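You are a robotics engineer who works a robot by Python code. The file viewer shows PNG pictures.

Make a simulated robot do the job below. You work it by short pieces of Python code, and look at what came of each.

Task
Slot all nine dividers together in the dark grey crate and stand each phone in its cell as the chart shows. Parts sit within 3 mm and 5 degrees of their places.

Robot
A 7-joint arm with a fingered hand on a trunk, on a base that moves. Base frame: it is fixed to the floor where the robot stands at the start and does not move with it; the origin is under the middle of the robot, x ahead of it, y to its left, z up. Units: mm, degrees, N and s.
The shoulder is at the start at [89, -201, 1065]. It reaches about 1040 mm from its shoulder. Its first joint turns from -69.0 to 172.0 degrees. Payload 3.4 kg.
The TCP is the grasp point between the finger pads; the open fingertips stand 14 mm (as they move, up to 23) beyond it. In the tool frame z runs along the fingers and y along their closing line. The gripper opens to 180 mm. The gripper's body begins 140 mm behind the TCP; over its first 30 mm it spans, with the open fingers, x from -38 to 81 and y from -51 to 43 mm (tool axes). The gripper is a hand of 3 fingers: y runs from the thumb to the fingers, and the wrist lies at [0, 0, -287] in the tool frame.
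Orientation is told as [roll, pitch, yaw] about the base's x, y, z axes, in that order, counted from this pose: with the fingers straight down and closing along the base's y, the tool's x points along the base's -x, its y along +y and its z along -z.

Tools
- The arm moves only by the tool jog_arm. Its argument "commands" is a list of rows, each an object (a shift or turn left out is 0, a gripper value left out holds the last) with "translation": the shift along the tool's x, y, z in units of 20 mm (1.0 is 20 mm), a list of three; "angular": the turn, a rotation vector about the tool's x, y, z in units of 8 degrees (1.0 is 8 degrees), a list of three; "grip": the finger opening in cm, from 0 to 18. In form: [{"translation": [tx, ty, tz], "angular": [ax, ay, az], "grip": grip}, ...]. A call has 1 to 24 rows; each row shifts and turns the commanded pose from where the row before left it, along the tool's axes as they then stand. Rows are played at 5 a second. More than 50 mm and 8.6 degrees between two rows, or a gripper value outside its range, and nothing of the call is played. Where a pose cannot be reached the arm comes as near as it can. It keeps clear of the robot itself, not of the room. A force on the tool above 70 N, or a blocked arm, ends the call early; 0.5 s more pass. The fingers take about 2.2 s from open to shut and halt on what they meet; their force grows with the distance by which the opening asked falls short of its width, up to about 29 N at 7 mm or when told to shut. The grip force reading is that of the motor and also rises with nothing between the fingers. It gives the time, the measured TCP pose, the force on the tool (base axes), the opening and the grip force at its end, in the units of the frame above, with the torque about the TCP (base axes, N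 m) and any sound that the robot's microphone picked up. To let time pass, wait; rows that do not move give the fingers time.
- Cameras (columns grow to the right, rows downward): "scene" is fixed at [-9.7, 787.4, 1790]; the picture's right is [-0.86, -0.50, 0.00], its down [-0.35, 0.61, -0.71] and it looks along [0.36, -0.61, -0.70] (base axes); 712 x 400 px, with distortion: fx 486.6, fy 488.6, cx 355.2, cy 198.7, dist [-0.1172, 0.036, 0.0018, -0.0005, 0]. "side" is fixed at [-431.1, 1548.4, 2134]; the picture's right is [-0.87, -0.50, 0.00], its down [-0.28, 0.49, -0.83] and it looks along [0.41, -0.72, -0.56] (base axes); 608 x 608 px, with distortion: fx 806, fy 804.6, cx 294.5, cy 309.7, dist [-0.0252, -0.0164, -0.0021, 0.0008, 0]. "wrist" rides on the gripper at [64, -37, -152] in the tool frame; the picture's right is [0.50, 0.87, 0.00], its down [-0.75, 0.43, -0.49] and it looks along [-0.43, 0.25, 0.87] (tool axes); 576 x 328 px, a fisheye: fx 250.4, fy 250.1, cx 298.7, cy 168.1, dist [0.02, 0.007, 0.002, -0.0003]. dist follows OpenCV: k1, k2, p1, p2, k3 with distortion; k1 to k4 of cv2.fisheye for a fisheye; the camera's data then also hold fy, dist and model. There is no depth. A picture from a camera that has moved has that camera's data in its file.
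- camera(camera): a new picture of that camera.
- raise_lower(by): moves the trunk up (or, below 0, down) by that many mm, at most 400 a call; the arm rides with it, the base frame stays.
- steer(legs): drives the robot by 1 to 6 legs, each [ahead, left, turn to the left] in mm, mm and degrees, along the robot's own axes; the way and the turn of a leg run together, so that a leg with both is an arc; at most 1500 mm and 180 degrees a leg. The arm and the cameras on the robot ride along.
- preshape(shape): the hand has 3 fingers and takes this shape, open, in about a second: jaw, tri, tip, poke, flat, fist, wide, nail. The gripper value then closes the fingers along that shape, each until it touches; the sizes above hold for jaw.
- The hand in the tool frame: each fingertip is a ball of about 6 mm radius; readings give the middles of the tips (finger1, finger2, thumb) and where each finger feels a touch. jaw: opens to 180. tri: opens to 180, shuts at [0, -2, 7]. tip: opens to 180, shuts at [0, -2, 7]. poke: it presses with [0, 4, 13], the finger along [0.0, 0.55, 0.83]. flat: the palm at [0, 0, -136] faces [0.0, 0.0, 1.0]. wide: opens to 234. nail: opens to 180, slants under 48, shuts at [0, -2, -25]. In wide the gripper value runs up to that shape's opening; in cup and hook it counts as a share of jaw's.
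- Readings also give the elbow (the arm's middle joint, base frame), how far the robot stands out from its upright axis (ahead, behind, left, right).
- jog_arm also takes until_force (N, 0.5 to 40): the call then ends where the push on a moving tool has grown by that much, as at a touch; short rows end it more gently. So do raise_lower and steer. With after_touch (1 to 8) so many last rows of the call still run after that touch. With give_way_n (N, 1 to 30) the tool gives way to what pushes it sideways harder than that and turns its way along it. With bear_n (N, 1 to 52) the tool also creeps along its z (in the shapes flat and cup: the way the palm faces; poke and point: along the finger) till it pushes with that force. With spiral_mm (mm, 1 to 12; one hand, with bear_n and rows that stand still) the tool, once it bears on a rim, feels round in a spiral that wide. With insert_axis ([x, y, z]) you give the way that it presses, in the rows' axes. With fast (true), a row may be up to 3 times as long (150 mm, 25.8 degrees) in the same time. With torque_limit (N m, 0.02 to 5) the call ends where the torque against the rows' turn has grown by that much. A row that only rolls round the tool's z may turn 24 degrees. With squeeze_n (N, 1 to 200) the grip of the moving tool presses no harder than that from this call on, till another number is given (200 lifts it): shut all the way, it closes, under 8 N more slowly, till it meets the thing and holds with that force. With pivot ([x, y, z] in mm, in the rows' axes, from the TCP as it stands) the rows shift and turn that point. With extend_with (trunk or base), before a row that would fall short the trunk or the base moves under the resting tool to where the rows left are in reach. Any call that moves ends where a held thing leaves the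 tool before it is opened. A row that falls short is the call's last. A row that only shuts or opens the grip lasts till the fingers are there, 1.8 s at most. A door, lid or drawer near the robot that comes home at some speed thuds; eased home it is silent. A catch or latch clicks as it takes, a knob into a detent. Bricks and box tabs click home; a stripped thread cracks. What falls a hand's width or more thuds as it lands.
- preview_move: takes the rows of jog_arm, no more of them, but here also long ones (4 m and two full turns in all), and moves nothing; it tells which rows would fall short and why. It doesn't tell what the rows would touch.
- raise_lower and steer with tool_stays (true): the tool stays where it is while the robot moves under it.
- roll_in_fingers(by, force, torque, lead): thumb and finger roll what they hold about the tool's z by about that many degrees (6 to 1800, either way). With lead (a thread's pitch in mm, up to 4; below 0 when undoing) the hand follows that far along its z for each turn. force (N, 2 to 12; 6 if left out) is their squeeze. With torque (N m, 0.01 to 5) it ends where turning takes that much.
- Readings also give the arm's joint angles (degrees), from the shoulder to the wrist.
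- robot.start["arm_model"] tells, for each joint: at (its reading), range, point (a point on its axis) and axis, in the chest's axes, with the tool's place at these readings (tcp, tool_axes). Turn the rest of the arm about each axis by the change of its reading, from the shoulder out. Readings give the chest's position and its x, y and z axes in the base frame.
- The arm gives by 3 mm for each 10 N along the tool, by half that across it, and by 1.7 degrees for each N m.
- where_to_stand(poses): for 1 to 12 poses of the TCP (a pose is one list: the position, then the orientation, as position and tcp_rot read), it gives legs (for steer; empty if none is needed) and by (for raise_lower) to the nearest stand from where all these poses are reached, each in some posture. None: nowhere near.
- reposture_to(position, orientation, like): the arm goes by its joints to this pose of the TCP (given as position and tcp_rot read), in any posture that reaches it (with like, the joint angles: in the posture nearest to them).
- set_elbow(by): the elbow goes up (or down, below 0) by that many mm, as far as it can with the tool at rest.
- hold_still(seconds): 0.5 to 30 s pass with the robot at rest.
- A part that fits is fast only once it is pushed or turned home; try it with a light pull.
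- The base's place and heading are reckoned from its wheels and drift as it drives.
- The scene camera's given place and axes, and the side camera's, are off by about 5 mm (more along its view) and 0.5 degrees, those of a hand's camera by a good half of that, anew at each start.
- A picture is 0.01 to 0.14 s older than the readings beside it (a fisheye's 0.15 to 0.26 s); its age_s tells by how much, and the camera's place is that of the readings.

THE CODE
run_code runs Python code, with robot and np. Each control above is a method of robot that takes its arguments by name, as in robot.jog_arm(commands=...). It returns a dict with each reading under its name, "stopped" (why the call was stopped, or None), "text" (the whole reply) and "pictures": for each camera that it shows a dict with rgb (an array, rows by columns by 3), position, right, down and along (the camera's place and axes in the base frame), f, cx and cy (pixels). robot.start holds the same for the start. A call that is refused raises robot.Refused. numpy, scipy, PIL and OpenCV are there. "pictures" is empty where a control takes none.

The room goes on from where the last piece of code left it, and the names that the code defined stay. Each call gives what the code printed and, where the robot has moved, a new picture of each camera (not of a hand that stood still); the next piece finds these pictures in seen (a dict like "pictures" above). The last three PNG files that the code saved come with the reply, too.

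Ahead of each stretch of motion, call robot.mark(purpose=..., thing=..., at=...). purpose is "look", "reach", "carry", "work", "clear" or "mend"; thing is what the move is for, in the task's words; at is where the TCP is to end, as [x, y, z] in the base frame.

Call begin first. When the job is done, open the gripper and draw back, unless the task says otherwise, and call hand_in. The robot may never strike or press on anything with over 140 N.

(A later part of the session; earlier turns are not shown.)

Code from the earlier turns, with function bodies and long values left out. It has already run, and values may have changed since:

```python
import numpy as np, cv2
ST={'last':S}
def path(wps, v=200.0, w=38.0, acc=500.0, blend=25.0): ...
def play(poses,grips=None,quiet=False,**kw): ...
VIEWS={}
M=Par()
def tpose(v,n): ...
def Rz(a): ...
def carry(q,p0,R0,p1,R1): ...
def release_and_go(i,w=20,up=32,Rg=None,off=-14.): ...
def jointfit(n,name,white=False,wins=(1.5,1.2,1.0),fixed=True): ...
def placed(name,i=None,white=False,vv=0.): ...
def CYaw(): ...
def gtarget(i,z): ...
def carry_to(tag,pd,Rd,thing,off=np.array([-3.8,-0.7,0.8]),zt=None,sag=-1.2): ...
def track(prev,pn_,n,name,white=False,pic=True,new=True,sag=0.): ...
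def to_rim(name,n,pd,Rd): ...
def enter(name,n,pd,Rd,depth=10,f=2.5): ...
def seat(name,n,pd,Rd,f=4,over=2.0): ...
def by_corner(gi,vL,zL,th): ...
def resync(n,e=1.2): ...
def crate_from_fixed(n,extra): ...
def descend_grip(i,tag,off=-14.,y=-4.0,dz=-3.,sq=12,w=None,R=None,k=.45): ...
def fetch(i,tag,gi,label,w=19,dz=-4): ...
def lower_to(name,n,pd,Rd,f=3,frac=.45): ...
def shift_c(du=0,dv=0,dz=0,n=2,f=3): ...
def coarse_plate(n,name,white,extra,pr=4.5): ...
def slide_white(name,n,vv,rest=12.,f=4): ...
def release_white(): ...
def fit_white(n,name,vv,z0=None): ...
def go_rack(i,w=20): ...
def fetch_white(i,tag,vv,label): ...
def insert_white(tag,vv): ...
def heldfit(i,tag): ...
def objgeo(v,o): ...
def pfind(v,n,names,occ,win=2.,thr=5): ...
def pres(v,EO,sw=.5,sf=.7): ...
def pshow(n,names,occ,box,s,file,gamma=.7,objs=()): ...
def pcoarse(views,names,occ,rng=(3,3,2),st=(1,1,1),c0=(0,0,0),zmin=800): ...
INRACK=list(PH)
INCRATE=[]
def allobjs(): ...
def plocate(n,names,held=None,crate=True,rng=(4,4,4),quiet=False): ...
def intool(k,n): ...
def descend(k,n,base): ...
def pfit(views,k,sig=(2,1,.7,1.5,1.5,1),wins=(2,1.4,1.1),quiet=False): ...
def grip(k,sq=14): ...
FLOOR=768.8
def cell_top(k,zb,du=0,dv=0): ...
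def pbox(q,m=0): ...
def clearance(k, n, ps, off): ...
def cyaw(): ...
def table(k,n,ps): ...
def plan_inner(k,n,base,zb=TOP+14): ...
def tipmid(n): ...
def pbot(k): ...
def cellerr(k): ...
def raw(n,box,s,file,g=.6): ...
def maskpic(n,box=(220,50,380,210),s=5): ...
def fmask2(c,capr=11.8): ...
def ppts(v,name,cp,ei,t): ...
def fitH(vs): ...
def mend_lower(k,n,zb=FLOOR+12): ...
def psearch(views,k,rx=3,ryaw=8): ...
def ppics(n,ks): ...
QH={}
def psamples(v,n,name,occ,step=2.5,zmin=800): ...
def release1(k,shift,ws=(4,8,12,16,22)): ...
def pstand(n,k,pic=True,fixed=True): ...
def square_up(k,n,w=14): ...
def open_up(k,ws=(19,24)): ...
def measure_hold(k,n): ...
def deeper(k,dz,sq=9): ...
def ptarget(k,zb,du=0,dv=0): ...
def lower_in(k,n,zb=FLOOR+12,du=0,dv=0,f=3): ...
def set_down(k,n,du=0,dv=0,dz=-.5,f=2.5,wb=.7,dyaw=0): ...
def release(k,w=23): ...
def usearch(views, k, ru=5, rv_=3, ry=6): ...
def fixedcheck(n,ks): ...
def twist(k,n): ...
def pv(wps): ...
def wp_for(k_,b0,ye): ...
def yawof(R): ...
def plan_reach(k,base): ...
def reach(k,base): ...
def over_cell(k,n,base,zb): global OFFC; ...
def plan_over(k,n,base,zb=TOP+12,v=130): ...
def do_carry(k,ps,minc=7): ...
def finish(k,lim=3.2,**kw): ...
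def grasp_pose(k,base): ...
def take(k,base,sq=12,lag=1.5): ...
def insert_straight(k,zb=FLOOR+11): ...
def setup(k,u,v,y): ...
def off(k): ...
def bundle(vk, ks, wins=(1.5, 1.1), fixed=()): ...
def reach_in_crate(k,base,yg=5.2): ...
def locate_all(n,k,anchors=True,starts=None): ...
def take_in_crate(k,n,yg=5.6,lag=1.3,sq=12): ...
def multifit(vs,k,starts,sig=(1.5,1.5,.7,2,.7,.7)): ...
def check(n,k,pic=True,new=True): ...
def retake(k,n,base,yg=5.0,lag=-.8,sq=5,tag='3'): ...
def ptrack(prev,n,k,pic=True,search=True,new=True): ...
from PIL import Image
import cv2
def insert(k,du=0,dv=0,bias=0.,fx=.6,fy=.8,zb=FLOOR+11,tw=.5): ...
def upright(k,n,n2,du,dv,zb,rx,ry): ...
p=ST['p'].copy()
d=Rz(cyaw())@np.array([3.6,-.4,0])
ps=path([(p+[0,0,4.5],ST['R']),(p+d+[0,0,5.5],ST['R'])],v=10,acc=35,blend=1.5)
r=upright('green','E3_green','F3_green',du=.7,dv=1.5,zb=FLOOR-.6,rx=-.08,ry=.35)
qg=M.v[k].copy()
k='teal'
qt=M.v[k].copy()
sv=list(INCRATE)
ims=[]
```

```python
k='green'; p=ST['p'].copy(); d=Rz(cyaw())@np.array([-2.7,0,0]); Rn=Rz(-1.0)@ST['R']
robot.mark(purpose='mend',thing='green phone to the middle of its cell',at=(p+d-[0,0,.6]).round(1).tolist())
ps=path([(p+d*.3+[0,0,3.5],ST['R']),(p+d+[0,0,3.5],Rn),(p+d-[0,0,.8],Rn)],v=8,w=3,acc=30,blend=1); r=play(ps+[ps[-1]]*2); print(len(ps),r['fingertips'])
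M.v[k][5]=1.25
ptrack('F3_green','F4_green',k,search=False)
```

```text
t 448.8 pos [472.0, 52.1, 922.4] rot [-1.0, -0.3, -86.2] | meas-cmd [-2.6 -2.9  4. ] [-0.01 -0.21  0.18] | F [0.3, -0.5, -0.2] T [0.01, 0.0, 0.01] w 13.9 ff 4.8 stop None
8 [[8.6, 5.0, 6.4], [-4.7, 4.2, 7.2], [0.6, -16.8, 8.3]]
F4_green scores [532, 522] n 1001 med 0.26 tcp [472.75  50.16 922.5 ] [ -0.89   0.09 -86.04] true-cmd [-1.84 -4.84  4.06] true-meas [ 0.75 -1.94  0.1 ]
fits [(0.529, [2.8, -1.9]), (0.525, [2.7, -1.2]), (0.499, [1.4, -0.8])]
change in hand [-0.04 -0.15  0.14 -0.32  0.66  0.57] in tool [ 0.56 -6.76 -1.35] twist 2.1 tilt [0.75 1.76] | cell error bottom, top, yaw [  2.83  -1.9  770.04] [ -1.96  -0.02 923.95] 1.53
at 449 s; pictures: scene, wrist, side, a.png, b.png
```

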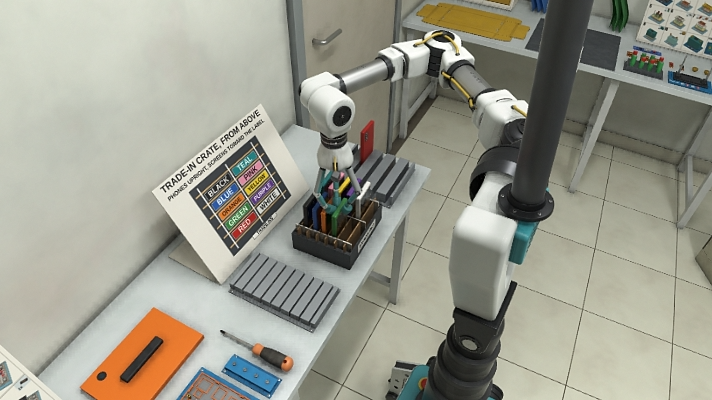

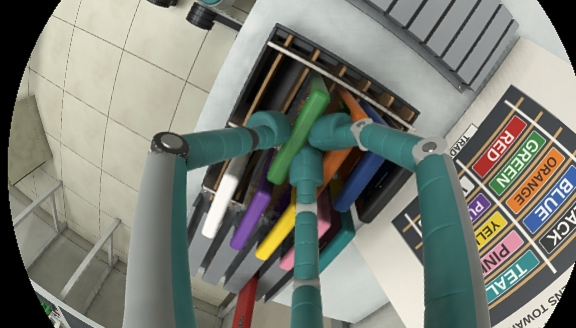

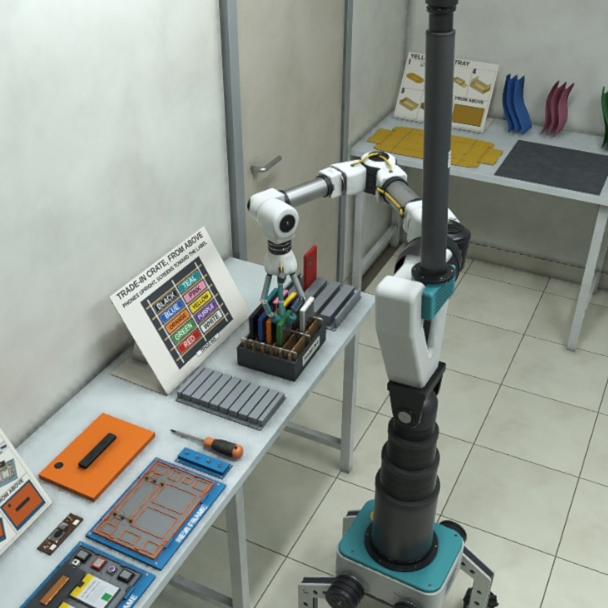

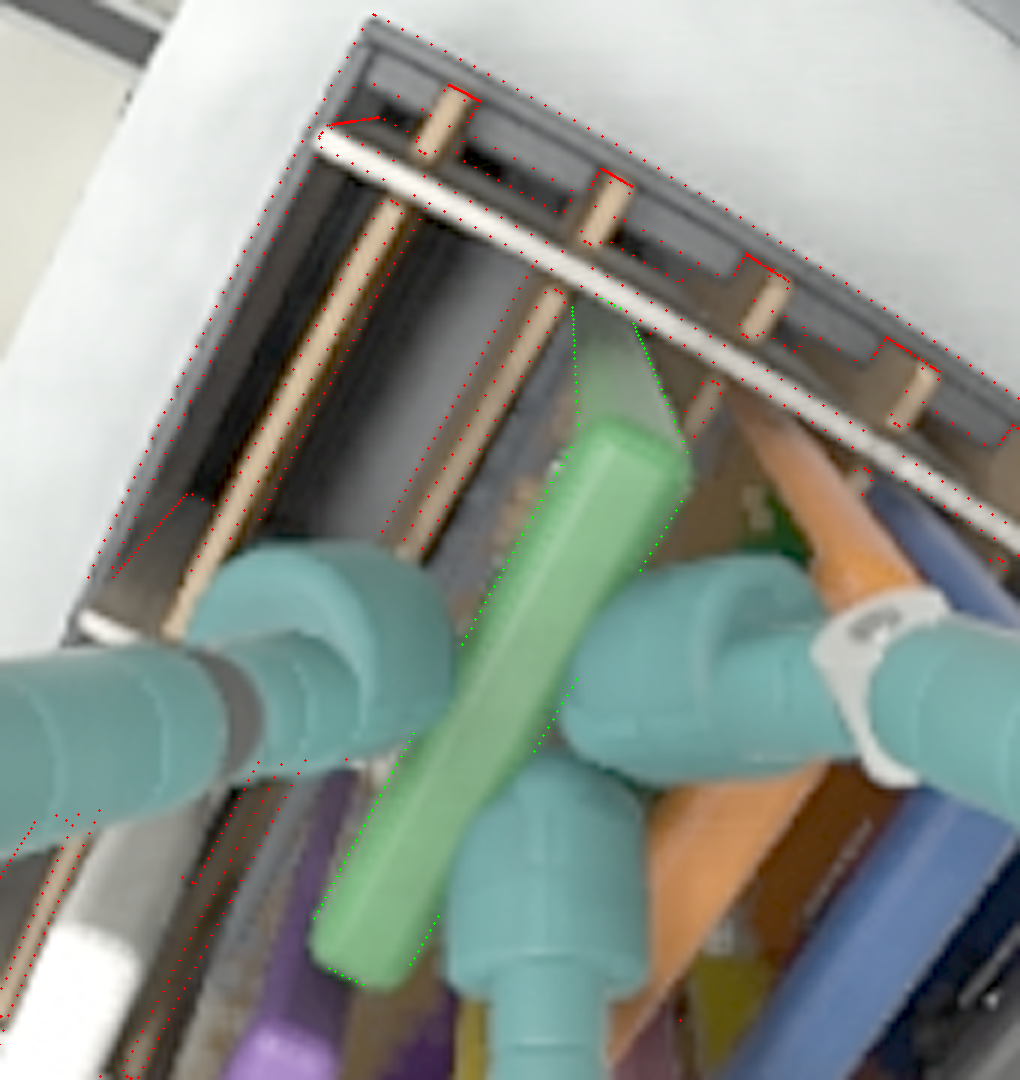

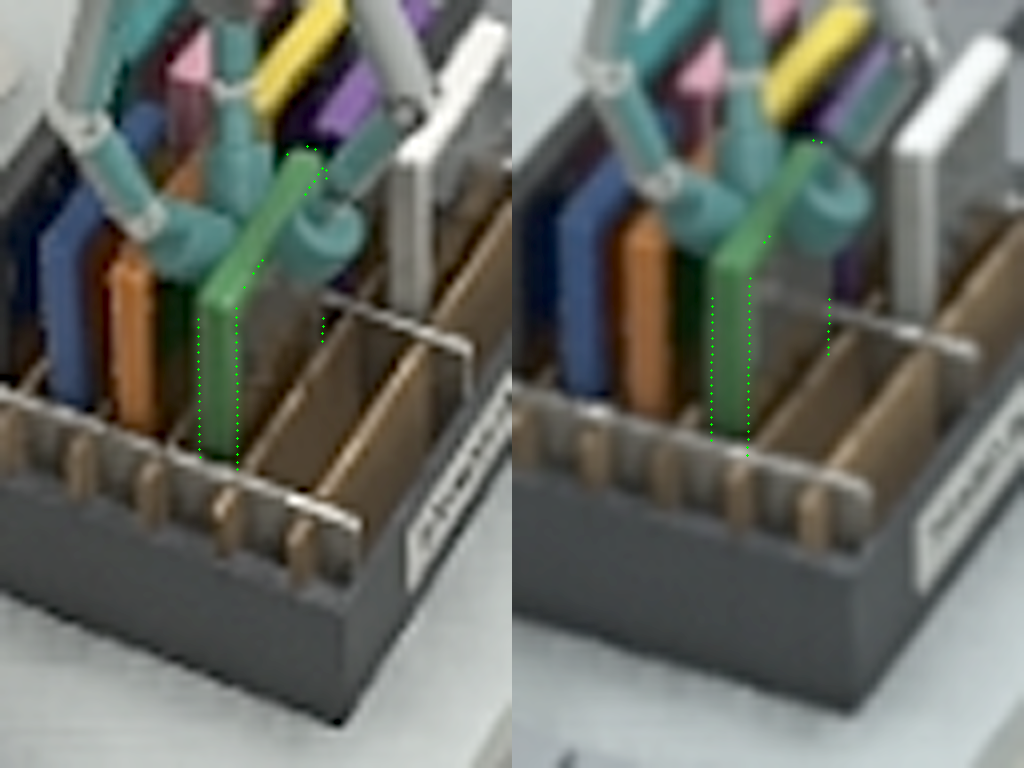

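```python
k='green'; M.v[k][4]=0.05; qg=M.v[k].copy()
for n in ['F4_green']:
    print('wrist'); multifit([n],k,[(0,0,0,y,0,d) for d in(-1.,-.5,0) for y in(0,)],sig=(1.5,.6,.6,2,.05,1.2)); M.v[k]=qg.copy()
    print('fixed'); multifit(['sc'+n,'sd'+n],k,[(0,0,0,0,0,d) for d in(-1.2,-.6,0)],sig=(.4,.4,.4,.5,.05,1.2)); M.v[k]=qg.copy()
```

```text
wrist
1.388 [ 466.01   50.    924.06 -173.81    0.06    1.51] [  2.1   -0.31 770.11] [ -1.96  -0.27 924.06] 1.62
1.386 [ 466.02   49.94  924.   -173.8     0.06    1.61] [  2.38  -0.36 770.06] [ -1.95  -0.33 924.  ] 1.63
1.39 [ 466.01   50.01  924.07 -173.8     0.06    1.49] [  2.05  -0.31 770.12] [ -1.96  -0.26 924.07] 1.63
fixed
1.328 [ 466.03   50.28  923.94 -173.91    0.05    1.26] [  1.48  -0.03 769.98] [ -1.92   0.01 923.94] 1.52
1.317 [ 466.04   50.27  923.96 -173.88    0.05    1.5 ] [  2.13  -0.02 770.01] [ -1.9    0.   923.96] 1.55
1.313 [ 465.99   50.26  923.94 -173.93    0.05    1.64] [  2.46  -0.03 770.01] [ -1.96  -0.01 923.94] 1.5
at 449 s; pictures: none, as the robot has not moved
```

```python
k='green'; p=ST['p'].copy(); d=Rz(cyaw())@np.array([-1.3,.2,0]); Rn=ST['R']
robot.mark(purpose='mend',thing='green phone to the middle of its cell',at=(p+d).round(1).tolist())
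ps=path([(p+d*.6+[0,0,7],Rn)],v=12,acc=40)
s=ST['p'].copy(); ST['p']=ps[-1][0].copy(); ps2=path([(p+d+[0,0,5],Rn),(p+d+[0,0,.3],Rn)],v=8,acc=30,blend=1); ST['p']=s
ps=ps+ps2; r=play(ps+[ps[-1]]*2); print(len(ps),r['fingertips'])
M.v[k][5]=1.3; M.v[k][4]=0.05
ptrack('F4_green','F5_green',k,search=False)
M.v[k][4]=0.05; qg=M.v[k].copy(); n='F5_green'
print('wrist'); multifit([n],k,[(0,0,0,y,0,d) for d in(-1.,-.5,0) for y in(0,)],sig=(1.5,.6,.6,2,.05,1.2)); M.v[k]=qg.copy()
print('fixed'); multifit(['sc'+n,'sd'+n],k,[(0,0,0,0,0,d) for d in(-1.2,-.6,0)],sig=(.4,.4,.4,.5,.05,1.2)); M.v[k]=qg.copy()
```

```text
t 451.6 pos [472.1, 53.8, 920.8] rot [-1.0, -0.3, -86.1] | meas-cmd [-1.2 -1.3  2.1] [-0.01 -0.21  0.28] | F [0.5, -2.3, 2.4] T [0.0, 0.02, -0.02] w 14.2 ff 4.4 stop None
11 [[8.5, 4.7, 5.2], [-4.7, 4.2, 7.2], [-0.4, -16.6, 6.8]]
F5_green scores [537, 393] n 1025 med 0.26 tcp [471.31  52.34 921.66] [ -0.83   0.07 -86.06] true-cmd [-1.97 -2.76  2.92] true-meas [-0.79 -1.46  0.86]
fits [(0.537, [1.2, 1.5]), (0.535, [2.3, 1.1]), (0.535, [2.4, 1.2])]
change in hand [ 0.01 -0.02  0.39  0.02  0.25  0.25] in tool [ 0.54 -6.74 -1.74] twist 2.2 tilt [0.32 1.61] | cell error bottom, top, yaw [  1.16   1.49 769.56] [ -3.19   2.25 923.5 ] 1.54
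wrist
1.338 [ 464.58   52.23  923.59 -173.77    0.05    2.07] [  2.37   2.08 769.7 ] [ -3.21   2.06 923.59] 1.66
1.336 [ 464.58   52.21  923.58 -173.76    0.05    2.12] [  2.49   2.07 769.69] [ -3.21   2.05 923.58] 1.67
1.345 [ 464.57   52.27  923.63 -173.77    0.05    1.96] [  2.05   2.12 769.72] [ -3.21   2.11 923.63] 1.66
fixed
1.386 [ 464.61   52.48  923.45 -173.82    0.05    1.24] [  0.17   2.28 769.48] [ -3.15   2.31 923.45] 1.61
1.414 [ 464.58   52.46  923.45 -173.84    0.05    1.3 ] [  0.29   2.26 769.49] [ -3.19   2.29 923.45] 1.59
1.412 [ 464.53   52.43  923.45 -173.78    0.05    1.52] [  0.86   2.25 769.5 ] [ -3.24   2.27 923.45] 1.65
at 452 s; pictures: scene, wrist, side, a.png, b.png
```

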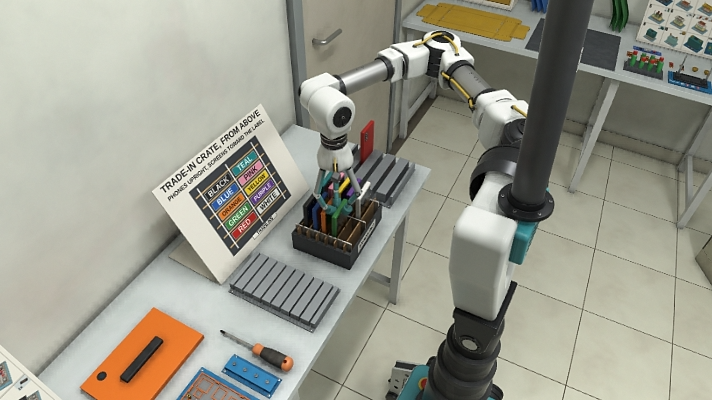

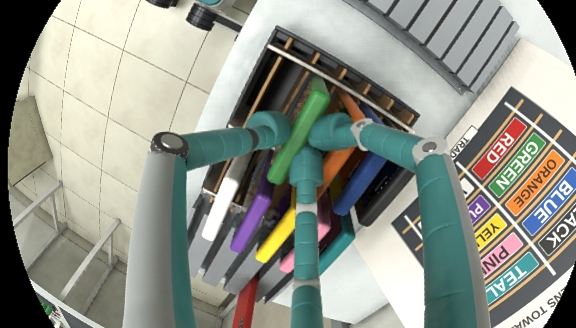

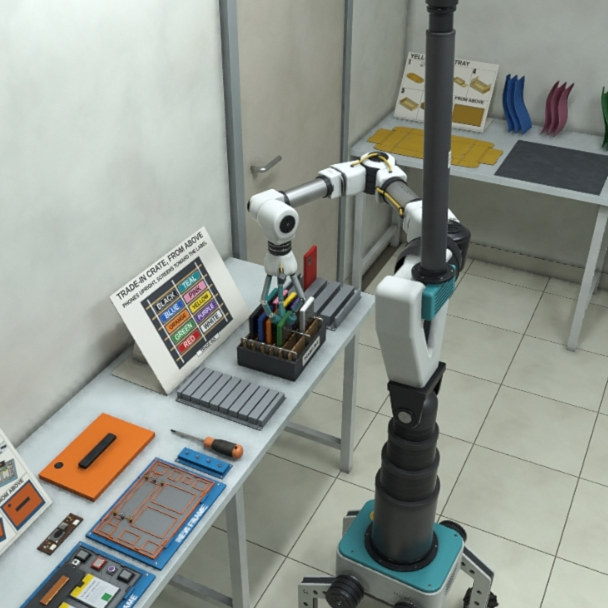

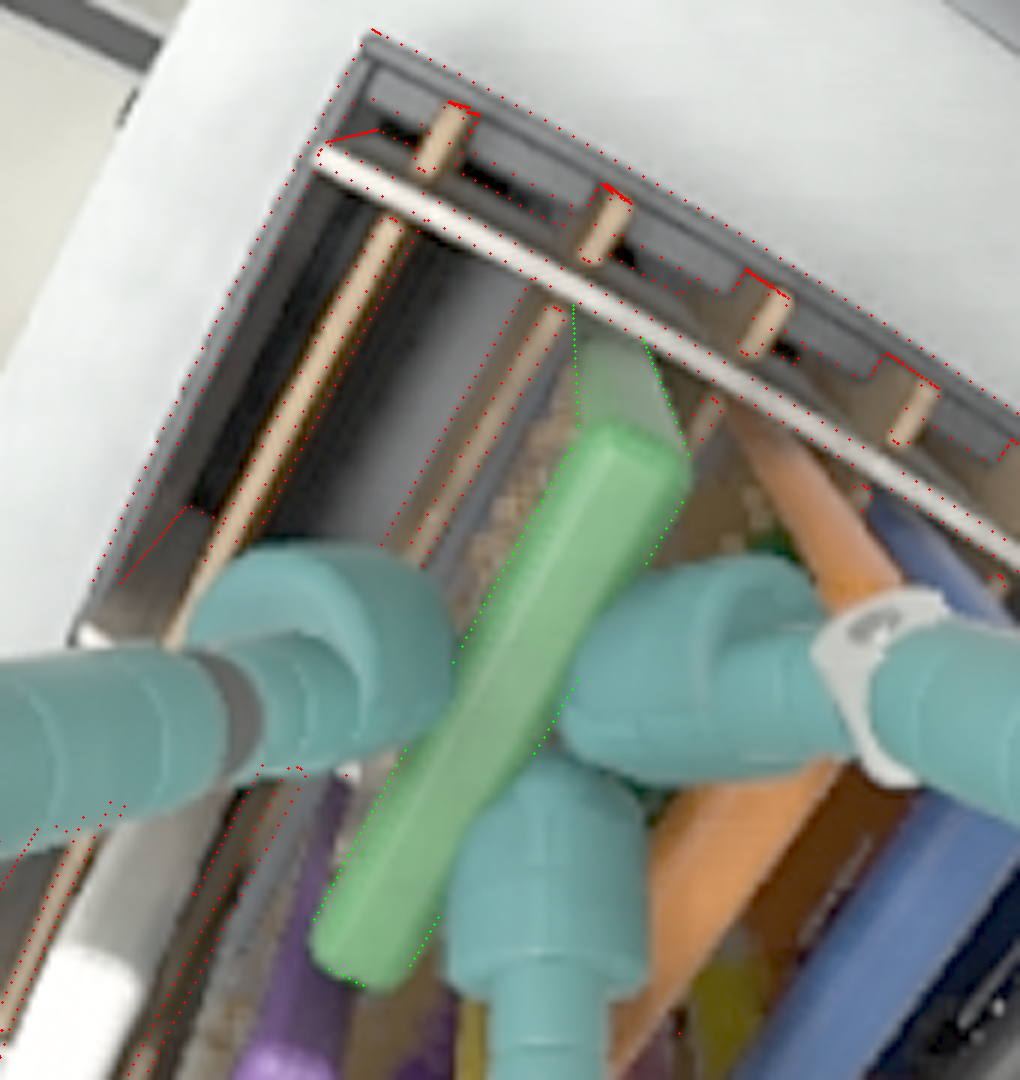

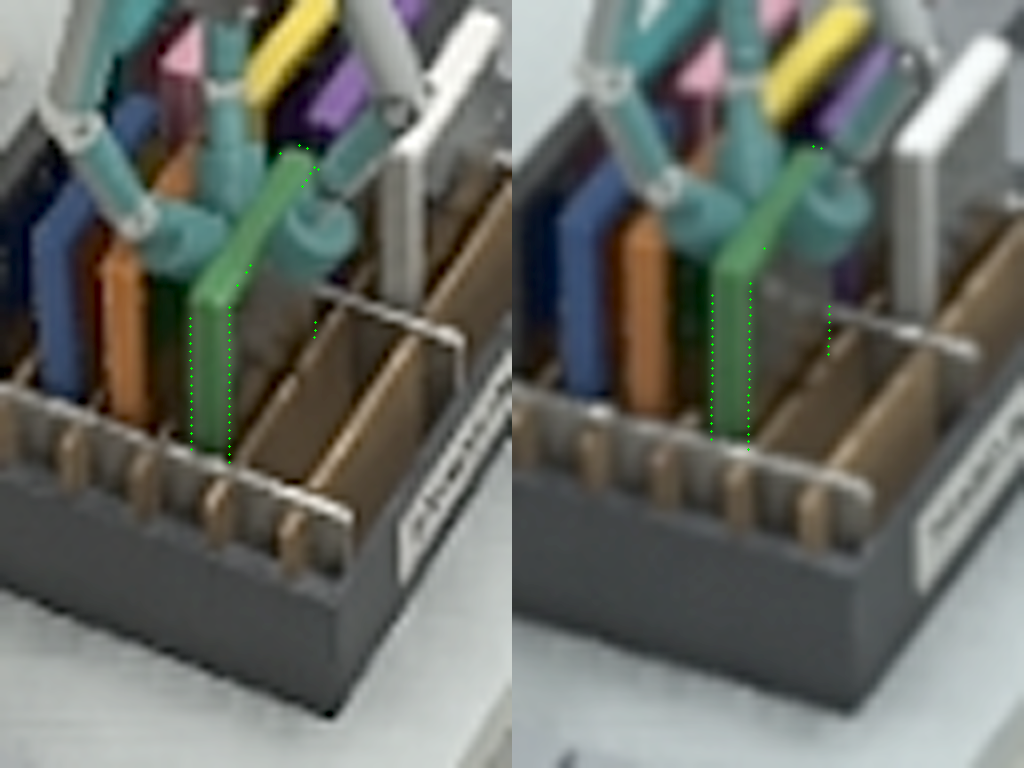

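```python
r=release('green',w=25); robot.hold_still(seconds=0.8); setup('green',.5,1.2,1.); check('R3_green','green')
k='green'; q=M.v[k].copy(); multifit(['R3_green'],k,[(du,0,0,dy,0,0) for du in(-1,0,1) for dy in(-1,1)],sig=(2,1.5,.4,2,.02,.02)); M.v[k]=q
fixedcheck('R3_green',['green','white','purple','orange'])
```

```text
t 455.0 pos [470.9, 52.5, 945.4] rot [-1.0, -0.3, -86.1] | meas-cmd [-2.4 -2.6  0.7] [-0.01 -0.21  0.28] | F [0.5, 0.7, -0.2] T [0.01, -0.03, -0.03] w 24.6 ff 0.1 stop None
[[15.9, 8.9, 7.6], [-15.9, 9.3, 6.4], [-0.2, -18.9, 6.9]] None
R3_green scores [493, 373] n 921 med 0.26 tcp [469.9   50.88 946.41] [ -0.84   0.12 -86.06] true-cmd [-3.38 -4.22  1.67] true-meas [-1.   -1.62  1.01]
green stands off by [0.04, 1.3, 0.9] score 0.57 | others [(np.float64(0.407), [-1.98, 2.9, 1.45]), (np.float64(0.404), [-2.01, 2.74, 1.61])]
1.308 [467.1   51.37 923.   183.54  -0.     0.  ] [ -0.76   1.02 769.  ] [ -0.77   1.01 923.  ] -1.03
1.214 [466.67  53.14 922.83 188.35  -0.     0.  ] [ -1.04   2.81 768.83] [ -1.05   2.81 922.83] 3.78
1.357 [467.78  51.7  923.27 185.55  -0.     0.  ] [ -0.06   1.29 769.27] [ -0.06   1.28 923.27] 0.98
1.357 [467.78  51.7  923.27 185.56  -0.     0.  ] [ -0.06   1.29 769.27] [ -0.06   1.29 923.27] 0.99
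1.293 [468.24  51.19 922.84 184.6   -0.     0.  ] [  0.36   0.74 768.84] [  0.36   0.73 922.84] 0.03
1.235 [468.64  51.95 923.02 188.14  -0.     0.  ] [  0.82   1.47 769.02] [  0.82   1.46 923.02] 3.57
green fixed cams: top off by [0.  1.5] yaw 1.08
white fixed cams: top off by [-2.   1.3] yaw 1.88
purple fixed cams: top off by [-0.9  0.2] yaw 1.05
orange fixed cams: top off by [1.8 0.6] yaw 0.16
at 456 s; pictures: scene, wrist, side, a.png
```

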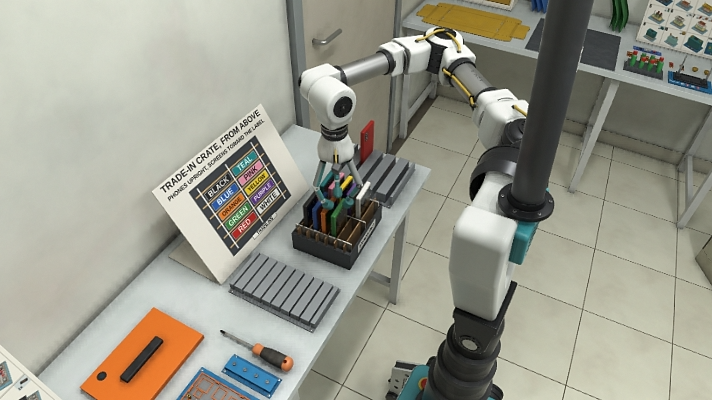

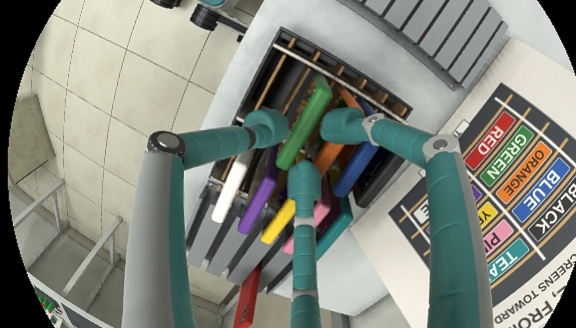

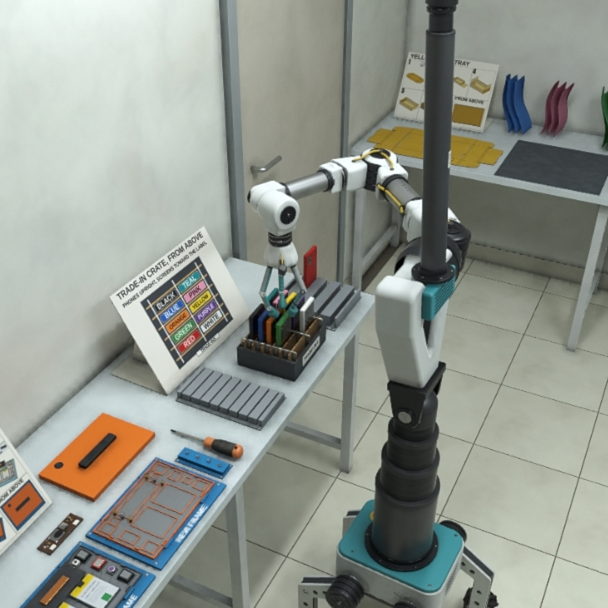

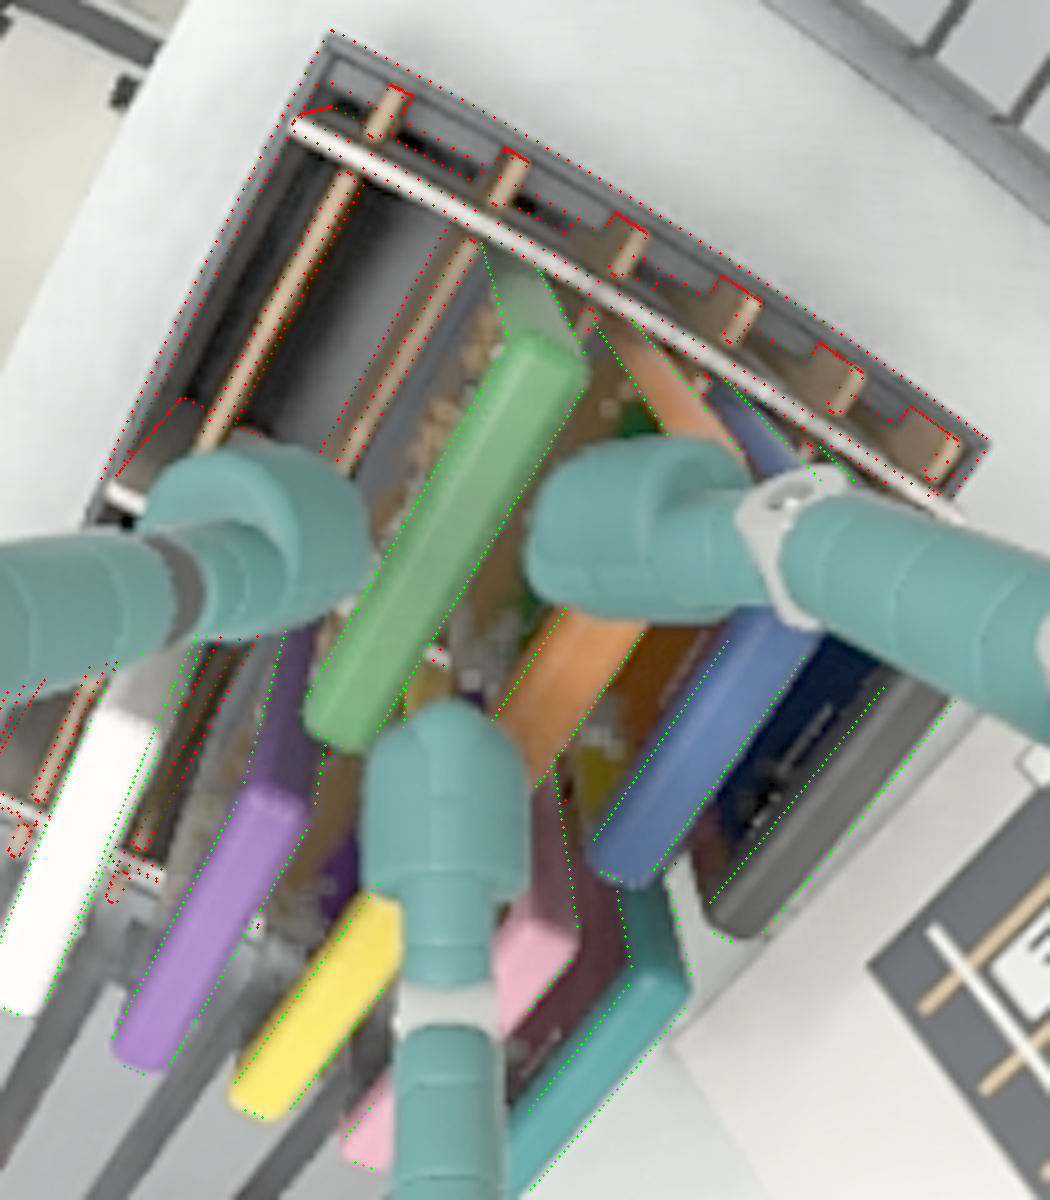

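```python
print(INCRATE,INRACK)
r=reach('red',90)
```

```text
['pink', 'yellow', 'orange', 'blue', 'black', 'teal', 'purple', 'white', 'green'] ['red']
t 461.7 pos [568.3, -278.1, 956.8] rot [0.1, 0.4, 99.1] | meas-cmd [-1.2 -1.8  3.5] [-0.41  0.04  0.07] | F [0.2, 0.6, 0.2] T [-0.03, -0.01, -0.01] w 33.3 ff 0.1 stop None
t 462.9 pos [571.5, -291.0, 942.9] rot [-0.1, 0.1, 93.2] | meas-cmd [-1.4 -2.8  3.8] [-0.09 -0.11  0.42] | F [0.2, 1.4, 0.1] T [0.01, -0.02, 0.0] w 33.3 ff 0.1 stop None
{'red': (85, 87, 0.16)} crate (440, 0.28)
A_red tcp [ 572.29 -293.36  943.07] [ 0.02  0.19 93.18] true-cmd [-0.62 -5.17  4.  ] [-0.19  0.01  0.4 ] true-meas [ 0.79 -2.36  0.17]
red in tool [ 0.35 -6.07 23.  ] [99.2, 72.1, -91.9, 83.3, -89.2, 93.3, 8.2]
at 463 s; pictures: scene, wrist, side, a.png
```

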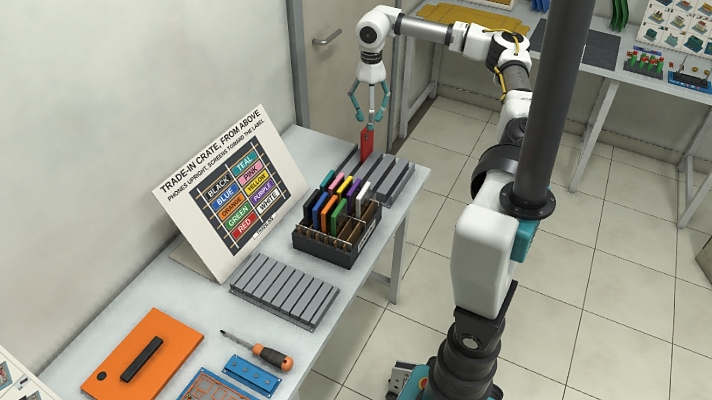

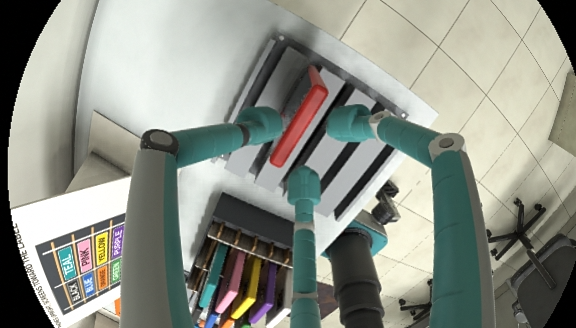

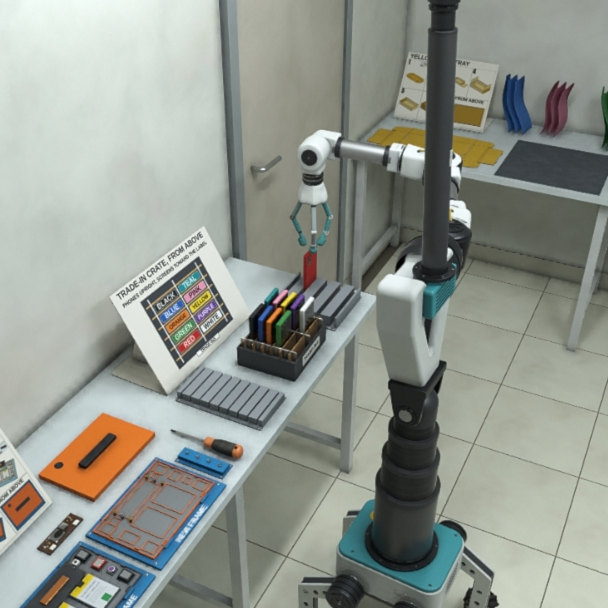

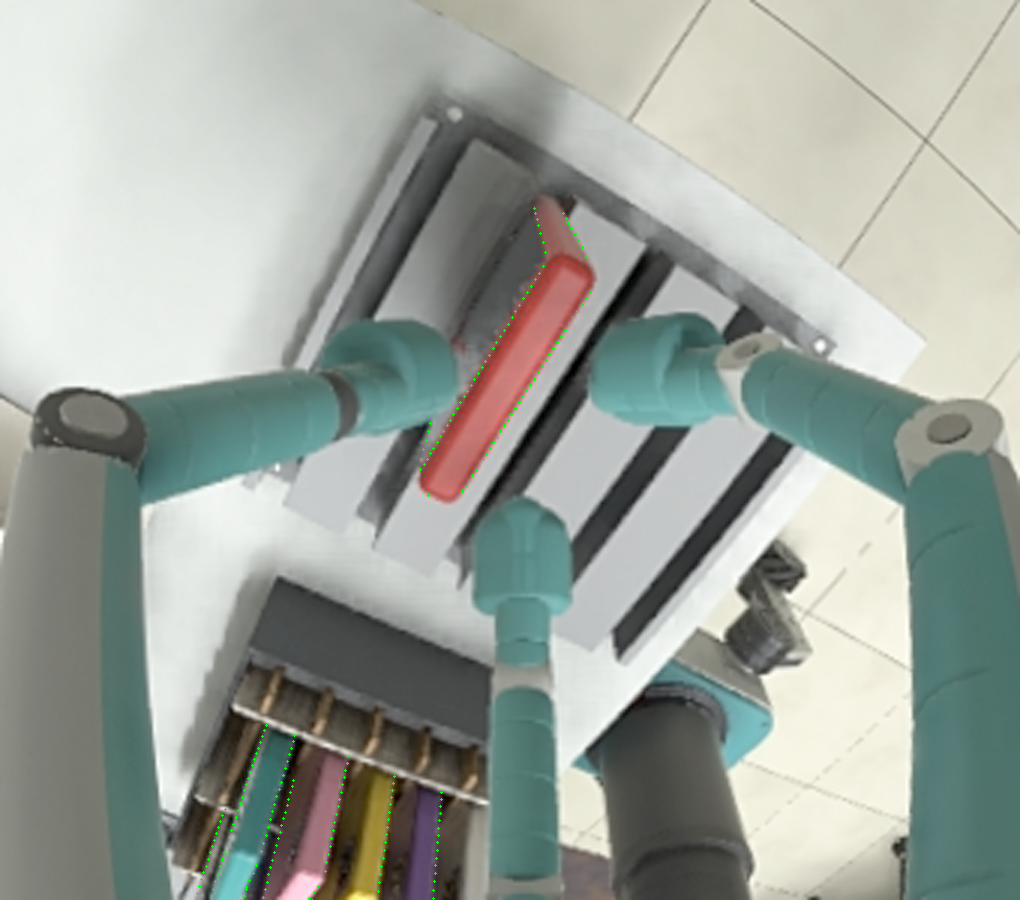

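```python
r=take('red',90,sq=10,lag=0.3)
```

```text
t 464.6 pos [571.1, -290.1, 919.0] rot [0.0, 0.1, 93.2] | meas-cmd [-1.5 -1.4  2.6] [-0.1  -0.01  0.42] | F [-0.8, -0.1, 0.8] T [0.04, 0.02, -0.02] w 33.3 ff 0.1 stop None
t 466.6 pos [570.9, -291.0, 917.5] rot [0.0, 0.2, 93.2] | meas-cmd [-1.7 -2.3  1.1] [-0.2  -0.01  0.42] | F [0.2, 0.0, 0.8] T [-0.01, -0.01, 0.05] w 15.1 ff 10.4 stop None
[[3.8, 6.4, 5.7], [-7.4, 5.5, 4.5], [0.4, -13.8, 7.2]] [[3.1, 2.4, 6.2], [-5.1, 3.1, 5.1], [0.0, -11.5, 7.0]]
{} crate (393, 0.24)
H_red tcp [ 571.13 -292.65  916.27] [ 0.01  0.34 93.27] true-cmd [-1.47 -3.97 -0.11] [-0.34 -0.01  0.48] true-meas [ 0.23 -1.65 -1.23]
top search [-2.  1.  0. -1.  0.  0.]
red [ 576.5  -292.1   919.59    1.89    0.29   -0.28] sd [0.1  0.2  0.32 0.16 0.26 0.27] {'H_red': (58, 75, 0.19), 'scH_red': (24, 27, 0.38), 'sdH_red': (14, 34, 0.08)}
in tool [-0.22 -5.39 -3.32]
at 467 s; pictures: scene, wrist, side, a.png
```

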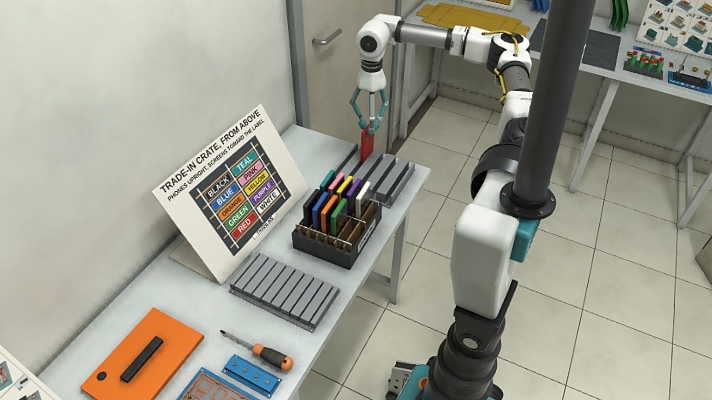

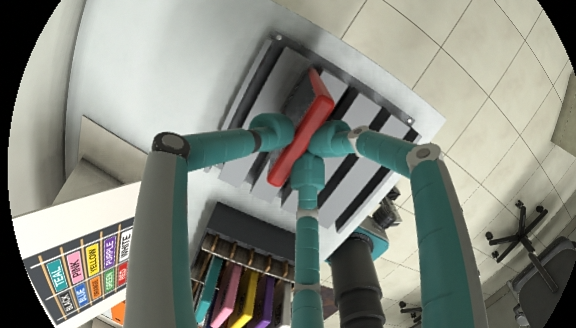

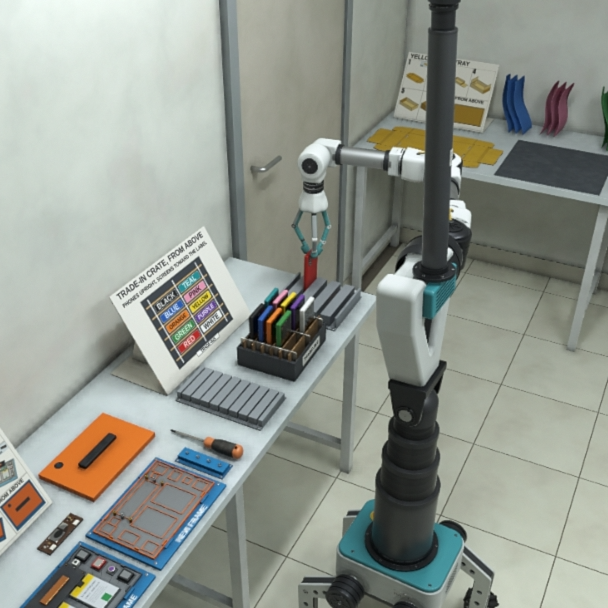

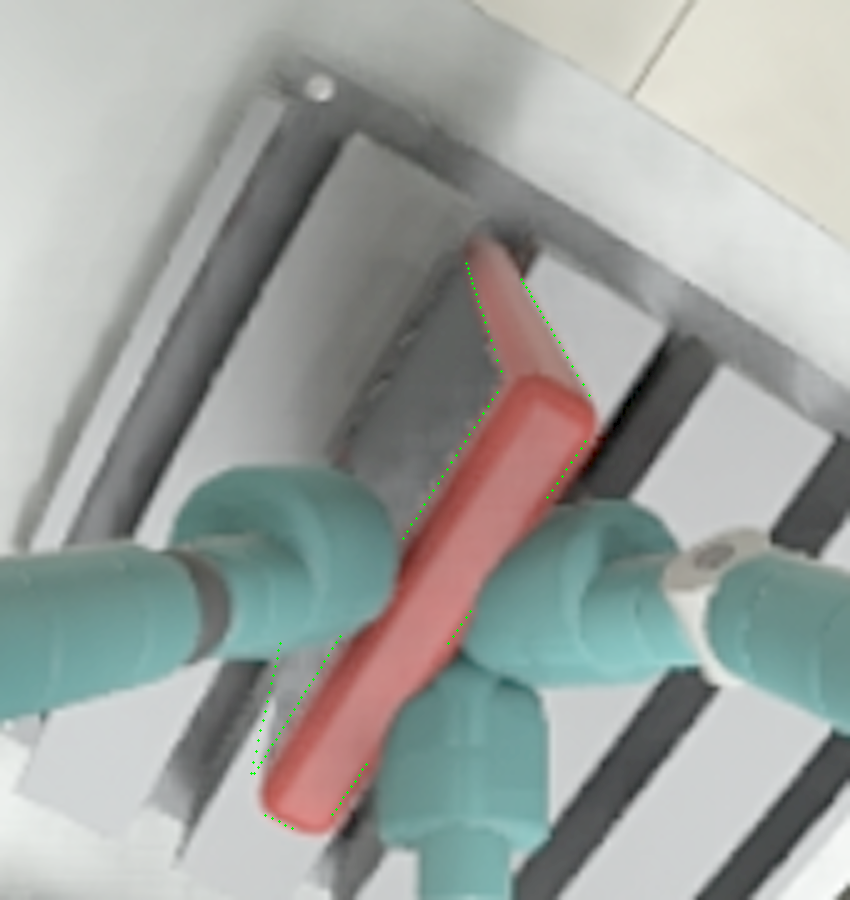

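```python
k='red'; n='H_red'
multifit([n,'sc'+n,'sd'+n],k,[(du,0,0,dy,0,du*.37) for du in(0,-1,-2) for dy in(0,1.5)],sig=(1.5,1,.4,2,.3,.5)); print(intool(k,n))
ps=plan_over(k,n,270); r=do_carry(k,ps)
```

```text
1.484 [ 576.41 -292.04  919.19    2.19    0.32   -0.09] [ 108.35 -349.18  765.19] [ 108.07 -350.02  919.19] -2.38
1.492 [ 576.43 -292.39  919.57    3.76    0.36    0.18] [ 107.58 -349.4   765.57] [ 108.06 -350.37  919.57] -0.81
1.585 [ 575.08 -291.7   919.41    2.66    0.24   -0.66] [ 108.56 -349.    765.42] [ 106.77 -349.58  919.41] -1.91
1.585 [ 575.09 -291.71  919.39    2.67    0.18   -0.67] [ 108.6  -349.17  765.4 ] [ 106.78 -349.58  919.39] -1.9
1.421 [ 574.24 -291.3   919.1     1.22    0.24   -1.3 ] [ 109.48 -348.67  765.14] [ 105.96 -349.11  919.1 ] -3.35
1.39 [ 574.54 -291.82  919.38    3.88   -0.03   -1.06] [ 109.06 -349.76  765.4 ] [ 106.22 -349.65  919.38] -0.69
[-0.7  -4.01 -3.12]
rows 36 clearance [ 7.7 11.1]
t 469.6 pos [550.9, -237.5, 1095.5] rot [0.2, 0.2, 120.8] | meas-cmd [-2.2 -1.9  3.1] [-0.27  0.07  0.04] | F [-0.1, 0.5, -2.3] T [-0.01, 0.01, 0.0] w 15.1 ff 9.6 stop None
t 475.2 pos [446.0, 52.7, 1009.8] rot [0.1, -0.1, -86.5] | meas-cmd [-0.9 -1.5  2.6] [-0.09 -0.11  0.13] | F [-0.3, 0.4, -2.6] T [0.01, 0.0, -0.01] w 15.1 ff 10.1 stop None
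[[3.1, 3.8, 5.9], [-7.5, 3.5, 5.3], [-0.5, -16.9, 6.2]] [[2.9, -0.5, 6.7], [-6.3, 0.2, 5.1], [-0.1, -13.6, 7.7]] [104.0, 46.6, -86.3, 117.1, -79.0, 96.9, -111.9]
C_red scores [353, 353] n 641 med 0.25 tcp [ 446.11   49.99 1010.65] [  0.2    0.28 -86.53] true-cmd [-0.75 -4.2   3.48] true-meas [ 0.11 -2.71  0.85]
top search [-1.8 -2.   0.  -4.   0.   0. ]
fits [(0.343, [-0.5, -3.6]), (0.334, [-1.3, -3.6]), (0.333, [-1.9, -1.6]), (0.313, [-2.5, 0.4]), (0.303, [-1.6, -6.0]), (0.271, [-3.6, -2.7]), (0.267, [-1.2, -5.4])]
change in hand [-2.16 -1.8   0.76 -3.96  0.67  1.23] in tool [-2.36 -7.62 -3.9 ] twist -4.6 tilt [0.91 0.74] | cell error bottom, top, yaw [ -0.49  -3.57 860.54] [  -2.24   -0.93 1014.51] -5.66
at 475 s; pictures: scene, wrist, side, a.png, b.png
```

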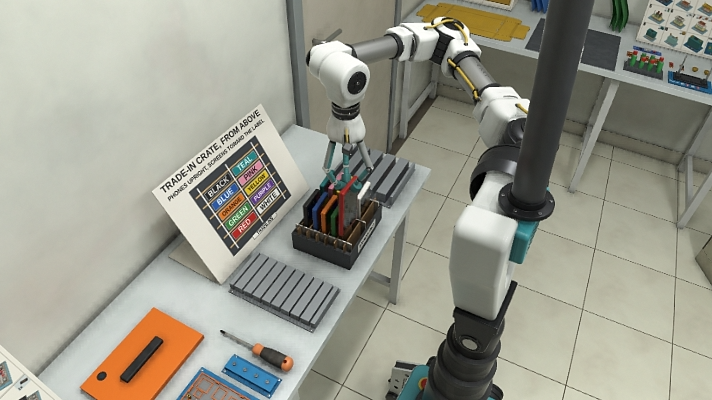

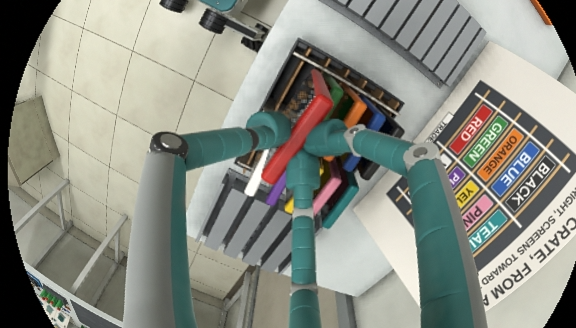

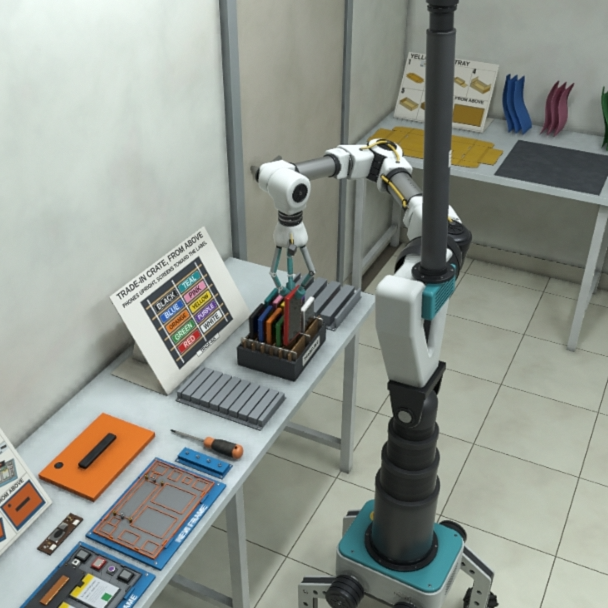

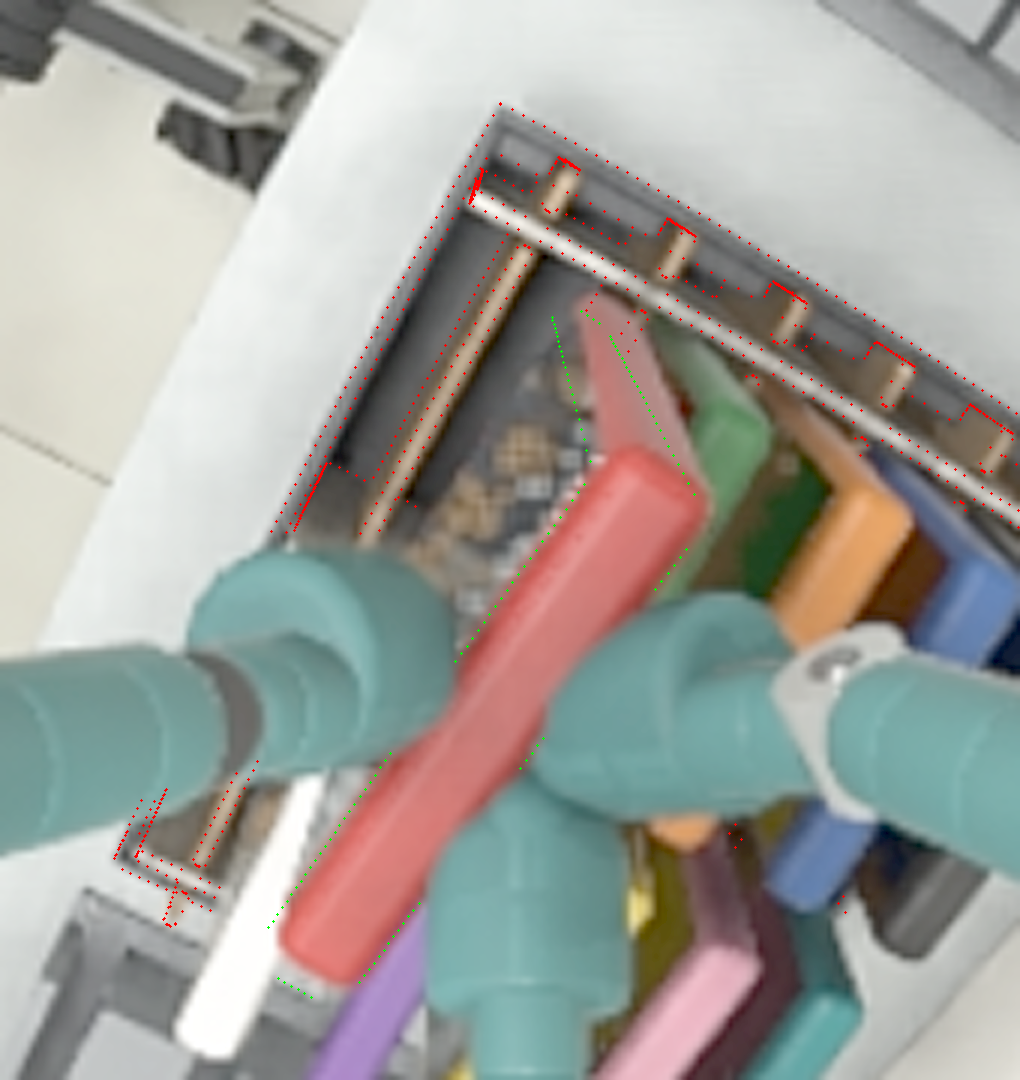

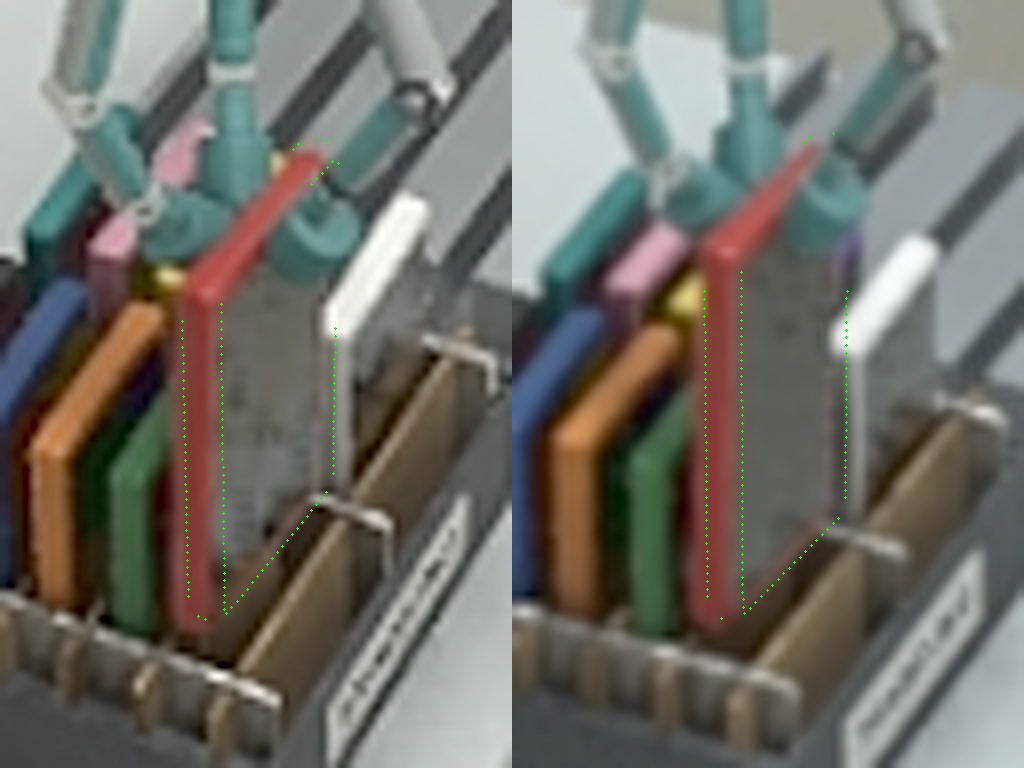

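```python
k='red'; n='C_red'; M.v[k][4]=0; M.v[k][:3]+=[.7,1.2,-.7]
multifit([n,'sc'+n,'sd'+n],k,[(0,0,0,dy,rx,ry) for dy in(0,) for rx in(-1,-.3,.4) for ry in(1,1.6,2.2)],sig=(1.5,1.5,.7,2,.7,.7)); print(intool(k,n),twist(k,n),*cellerr(k)); ppics(n,[k])
```

```text
1.821 [ 438.73   48.98 1013.87 -180.6    -0.67    1.57] [  2.37   2.29 859.94] [  -2.01    0.88 1013.87] -5.17
1.824 [ 438.72   49.01 1013.92 -180.59   -0.59    1.65] [  2.55   2.1  859.99] [  -2.01    0.92 1013.92] -5.16
1.831 [ 438.66   49.1  1014.14 -180.49   -0.31    2.08] [  3.58   1.36 860.24] [  -2.07    1.01 1014.14] -5.06
1.822 [ 438.72   49.02 1013.89 -180.61   -0.61    1.59] [  2.4    2.17 859.96] [  -2.01    0.93 1013.89] -5.18
1.825 [ 438.71   49.05 1013.93 -180.6    -0.54    1.67] [  2.57   2.01 860.  ] [  -2.02    0.96 1013.93] -5.17
1.83 [ 438.67   49.1  1014.07 -180.53   -0.37    1.94] [  3.22   1.54 860.16] [  -2.05    1.01 1014.07] -5.1
1.824 [ 438.72   49.07 1013.91 -180.61   -0.53    1.64] [  2.52   1.99 859.98] [  -2.01    0.98 1013.91] -5.18
1.826 [ 438.7    49.11 1013.99 -180.6    -0.47    1.7 ] [  2.64   1.86 860.06] [  -2.03    1.02 1013.99] -5.17
1.831 [ 438.66   49.14 1014.1  -180.52   -0.3     2.  ] [  3.36   1.37 860.2 ] [  -2.06    1.06 1014.1 ] -5.09
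[-0.37 -7.48 -3.48] -3.9870000578049485 [  3.36   1.37 860.2 ] [  -2.06    1.06 1014.1 ] -5.09
at 475 s; pictures: a.png, b.png
```

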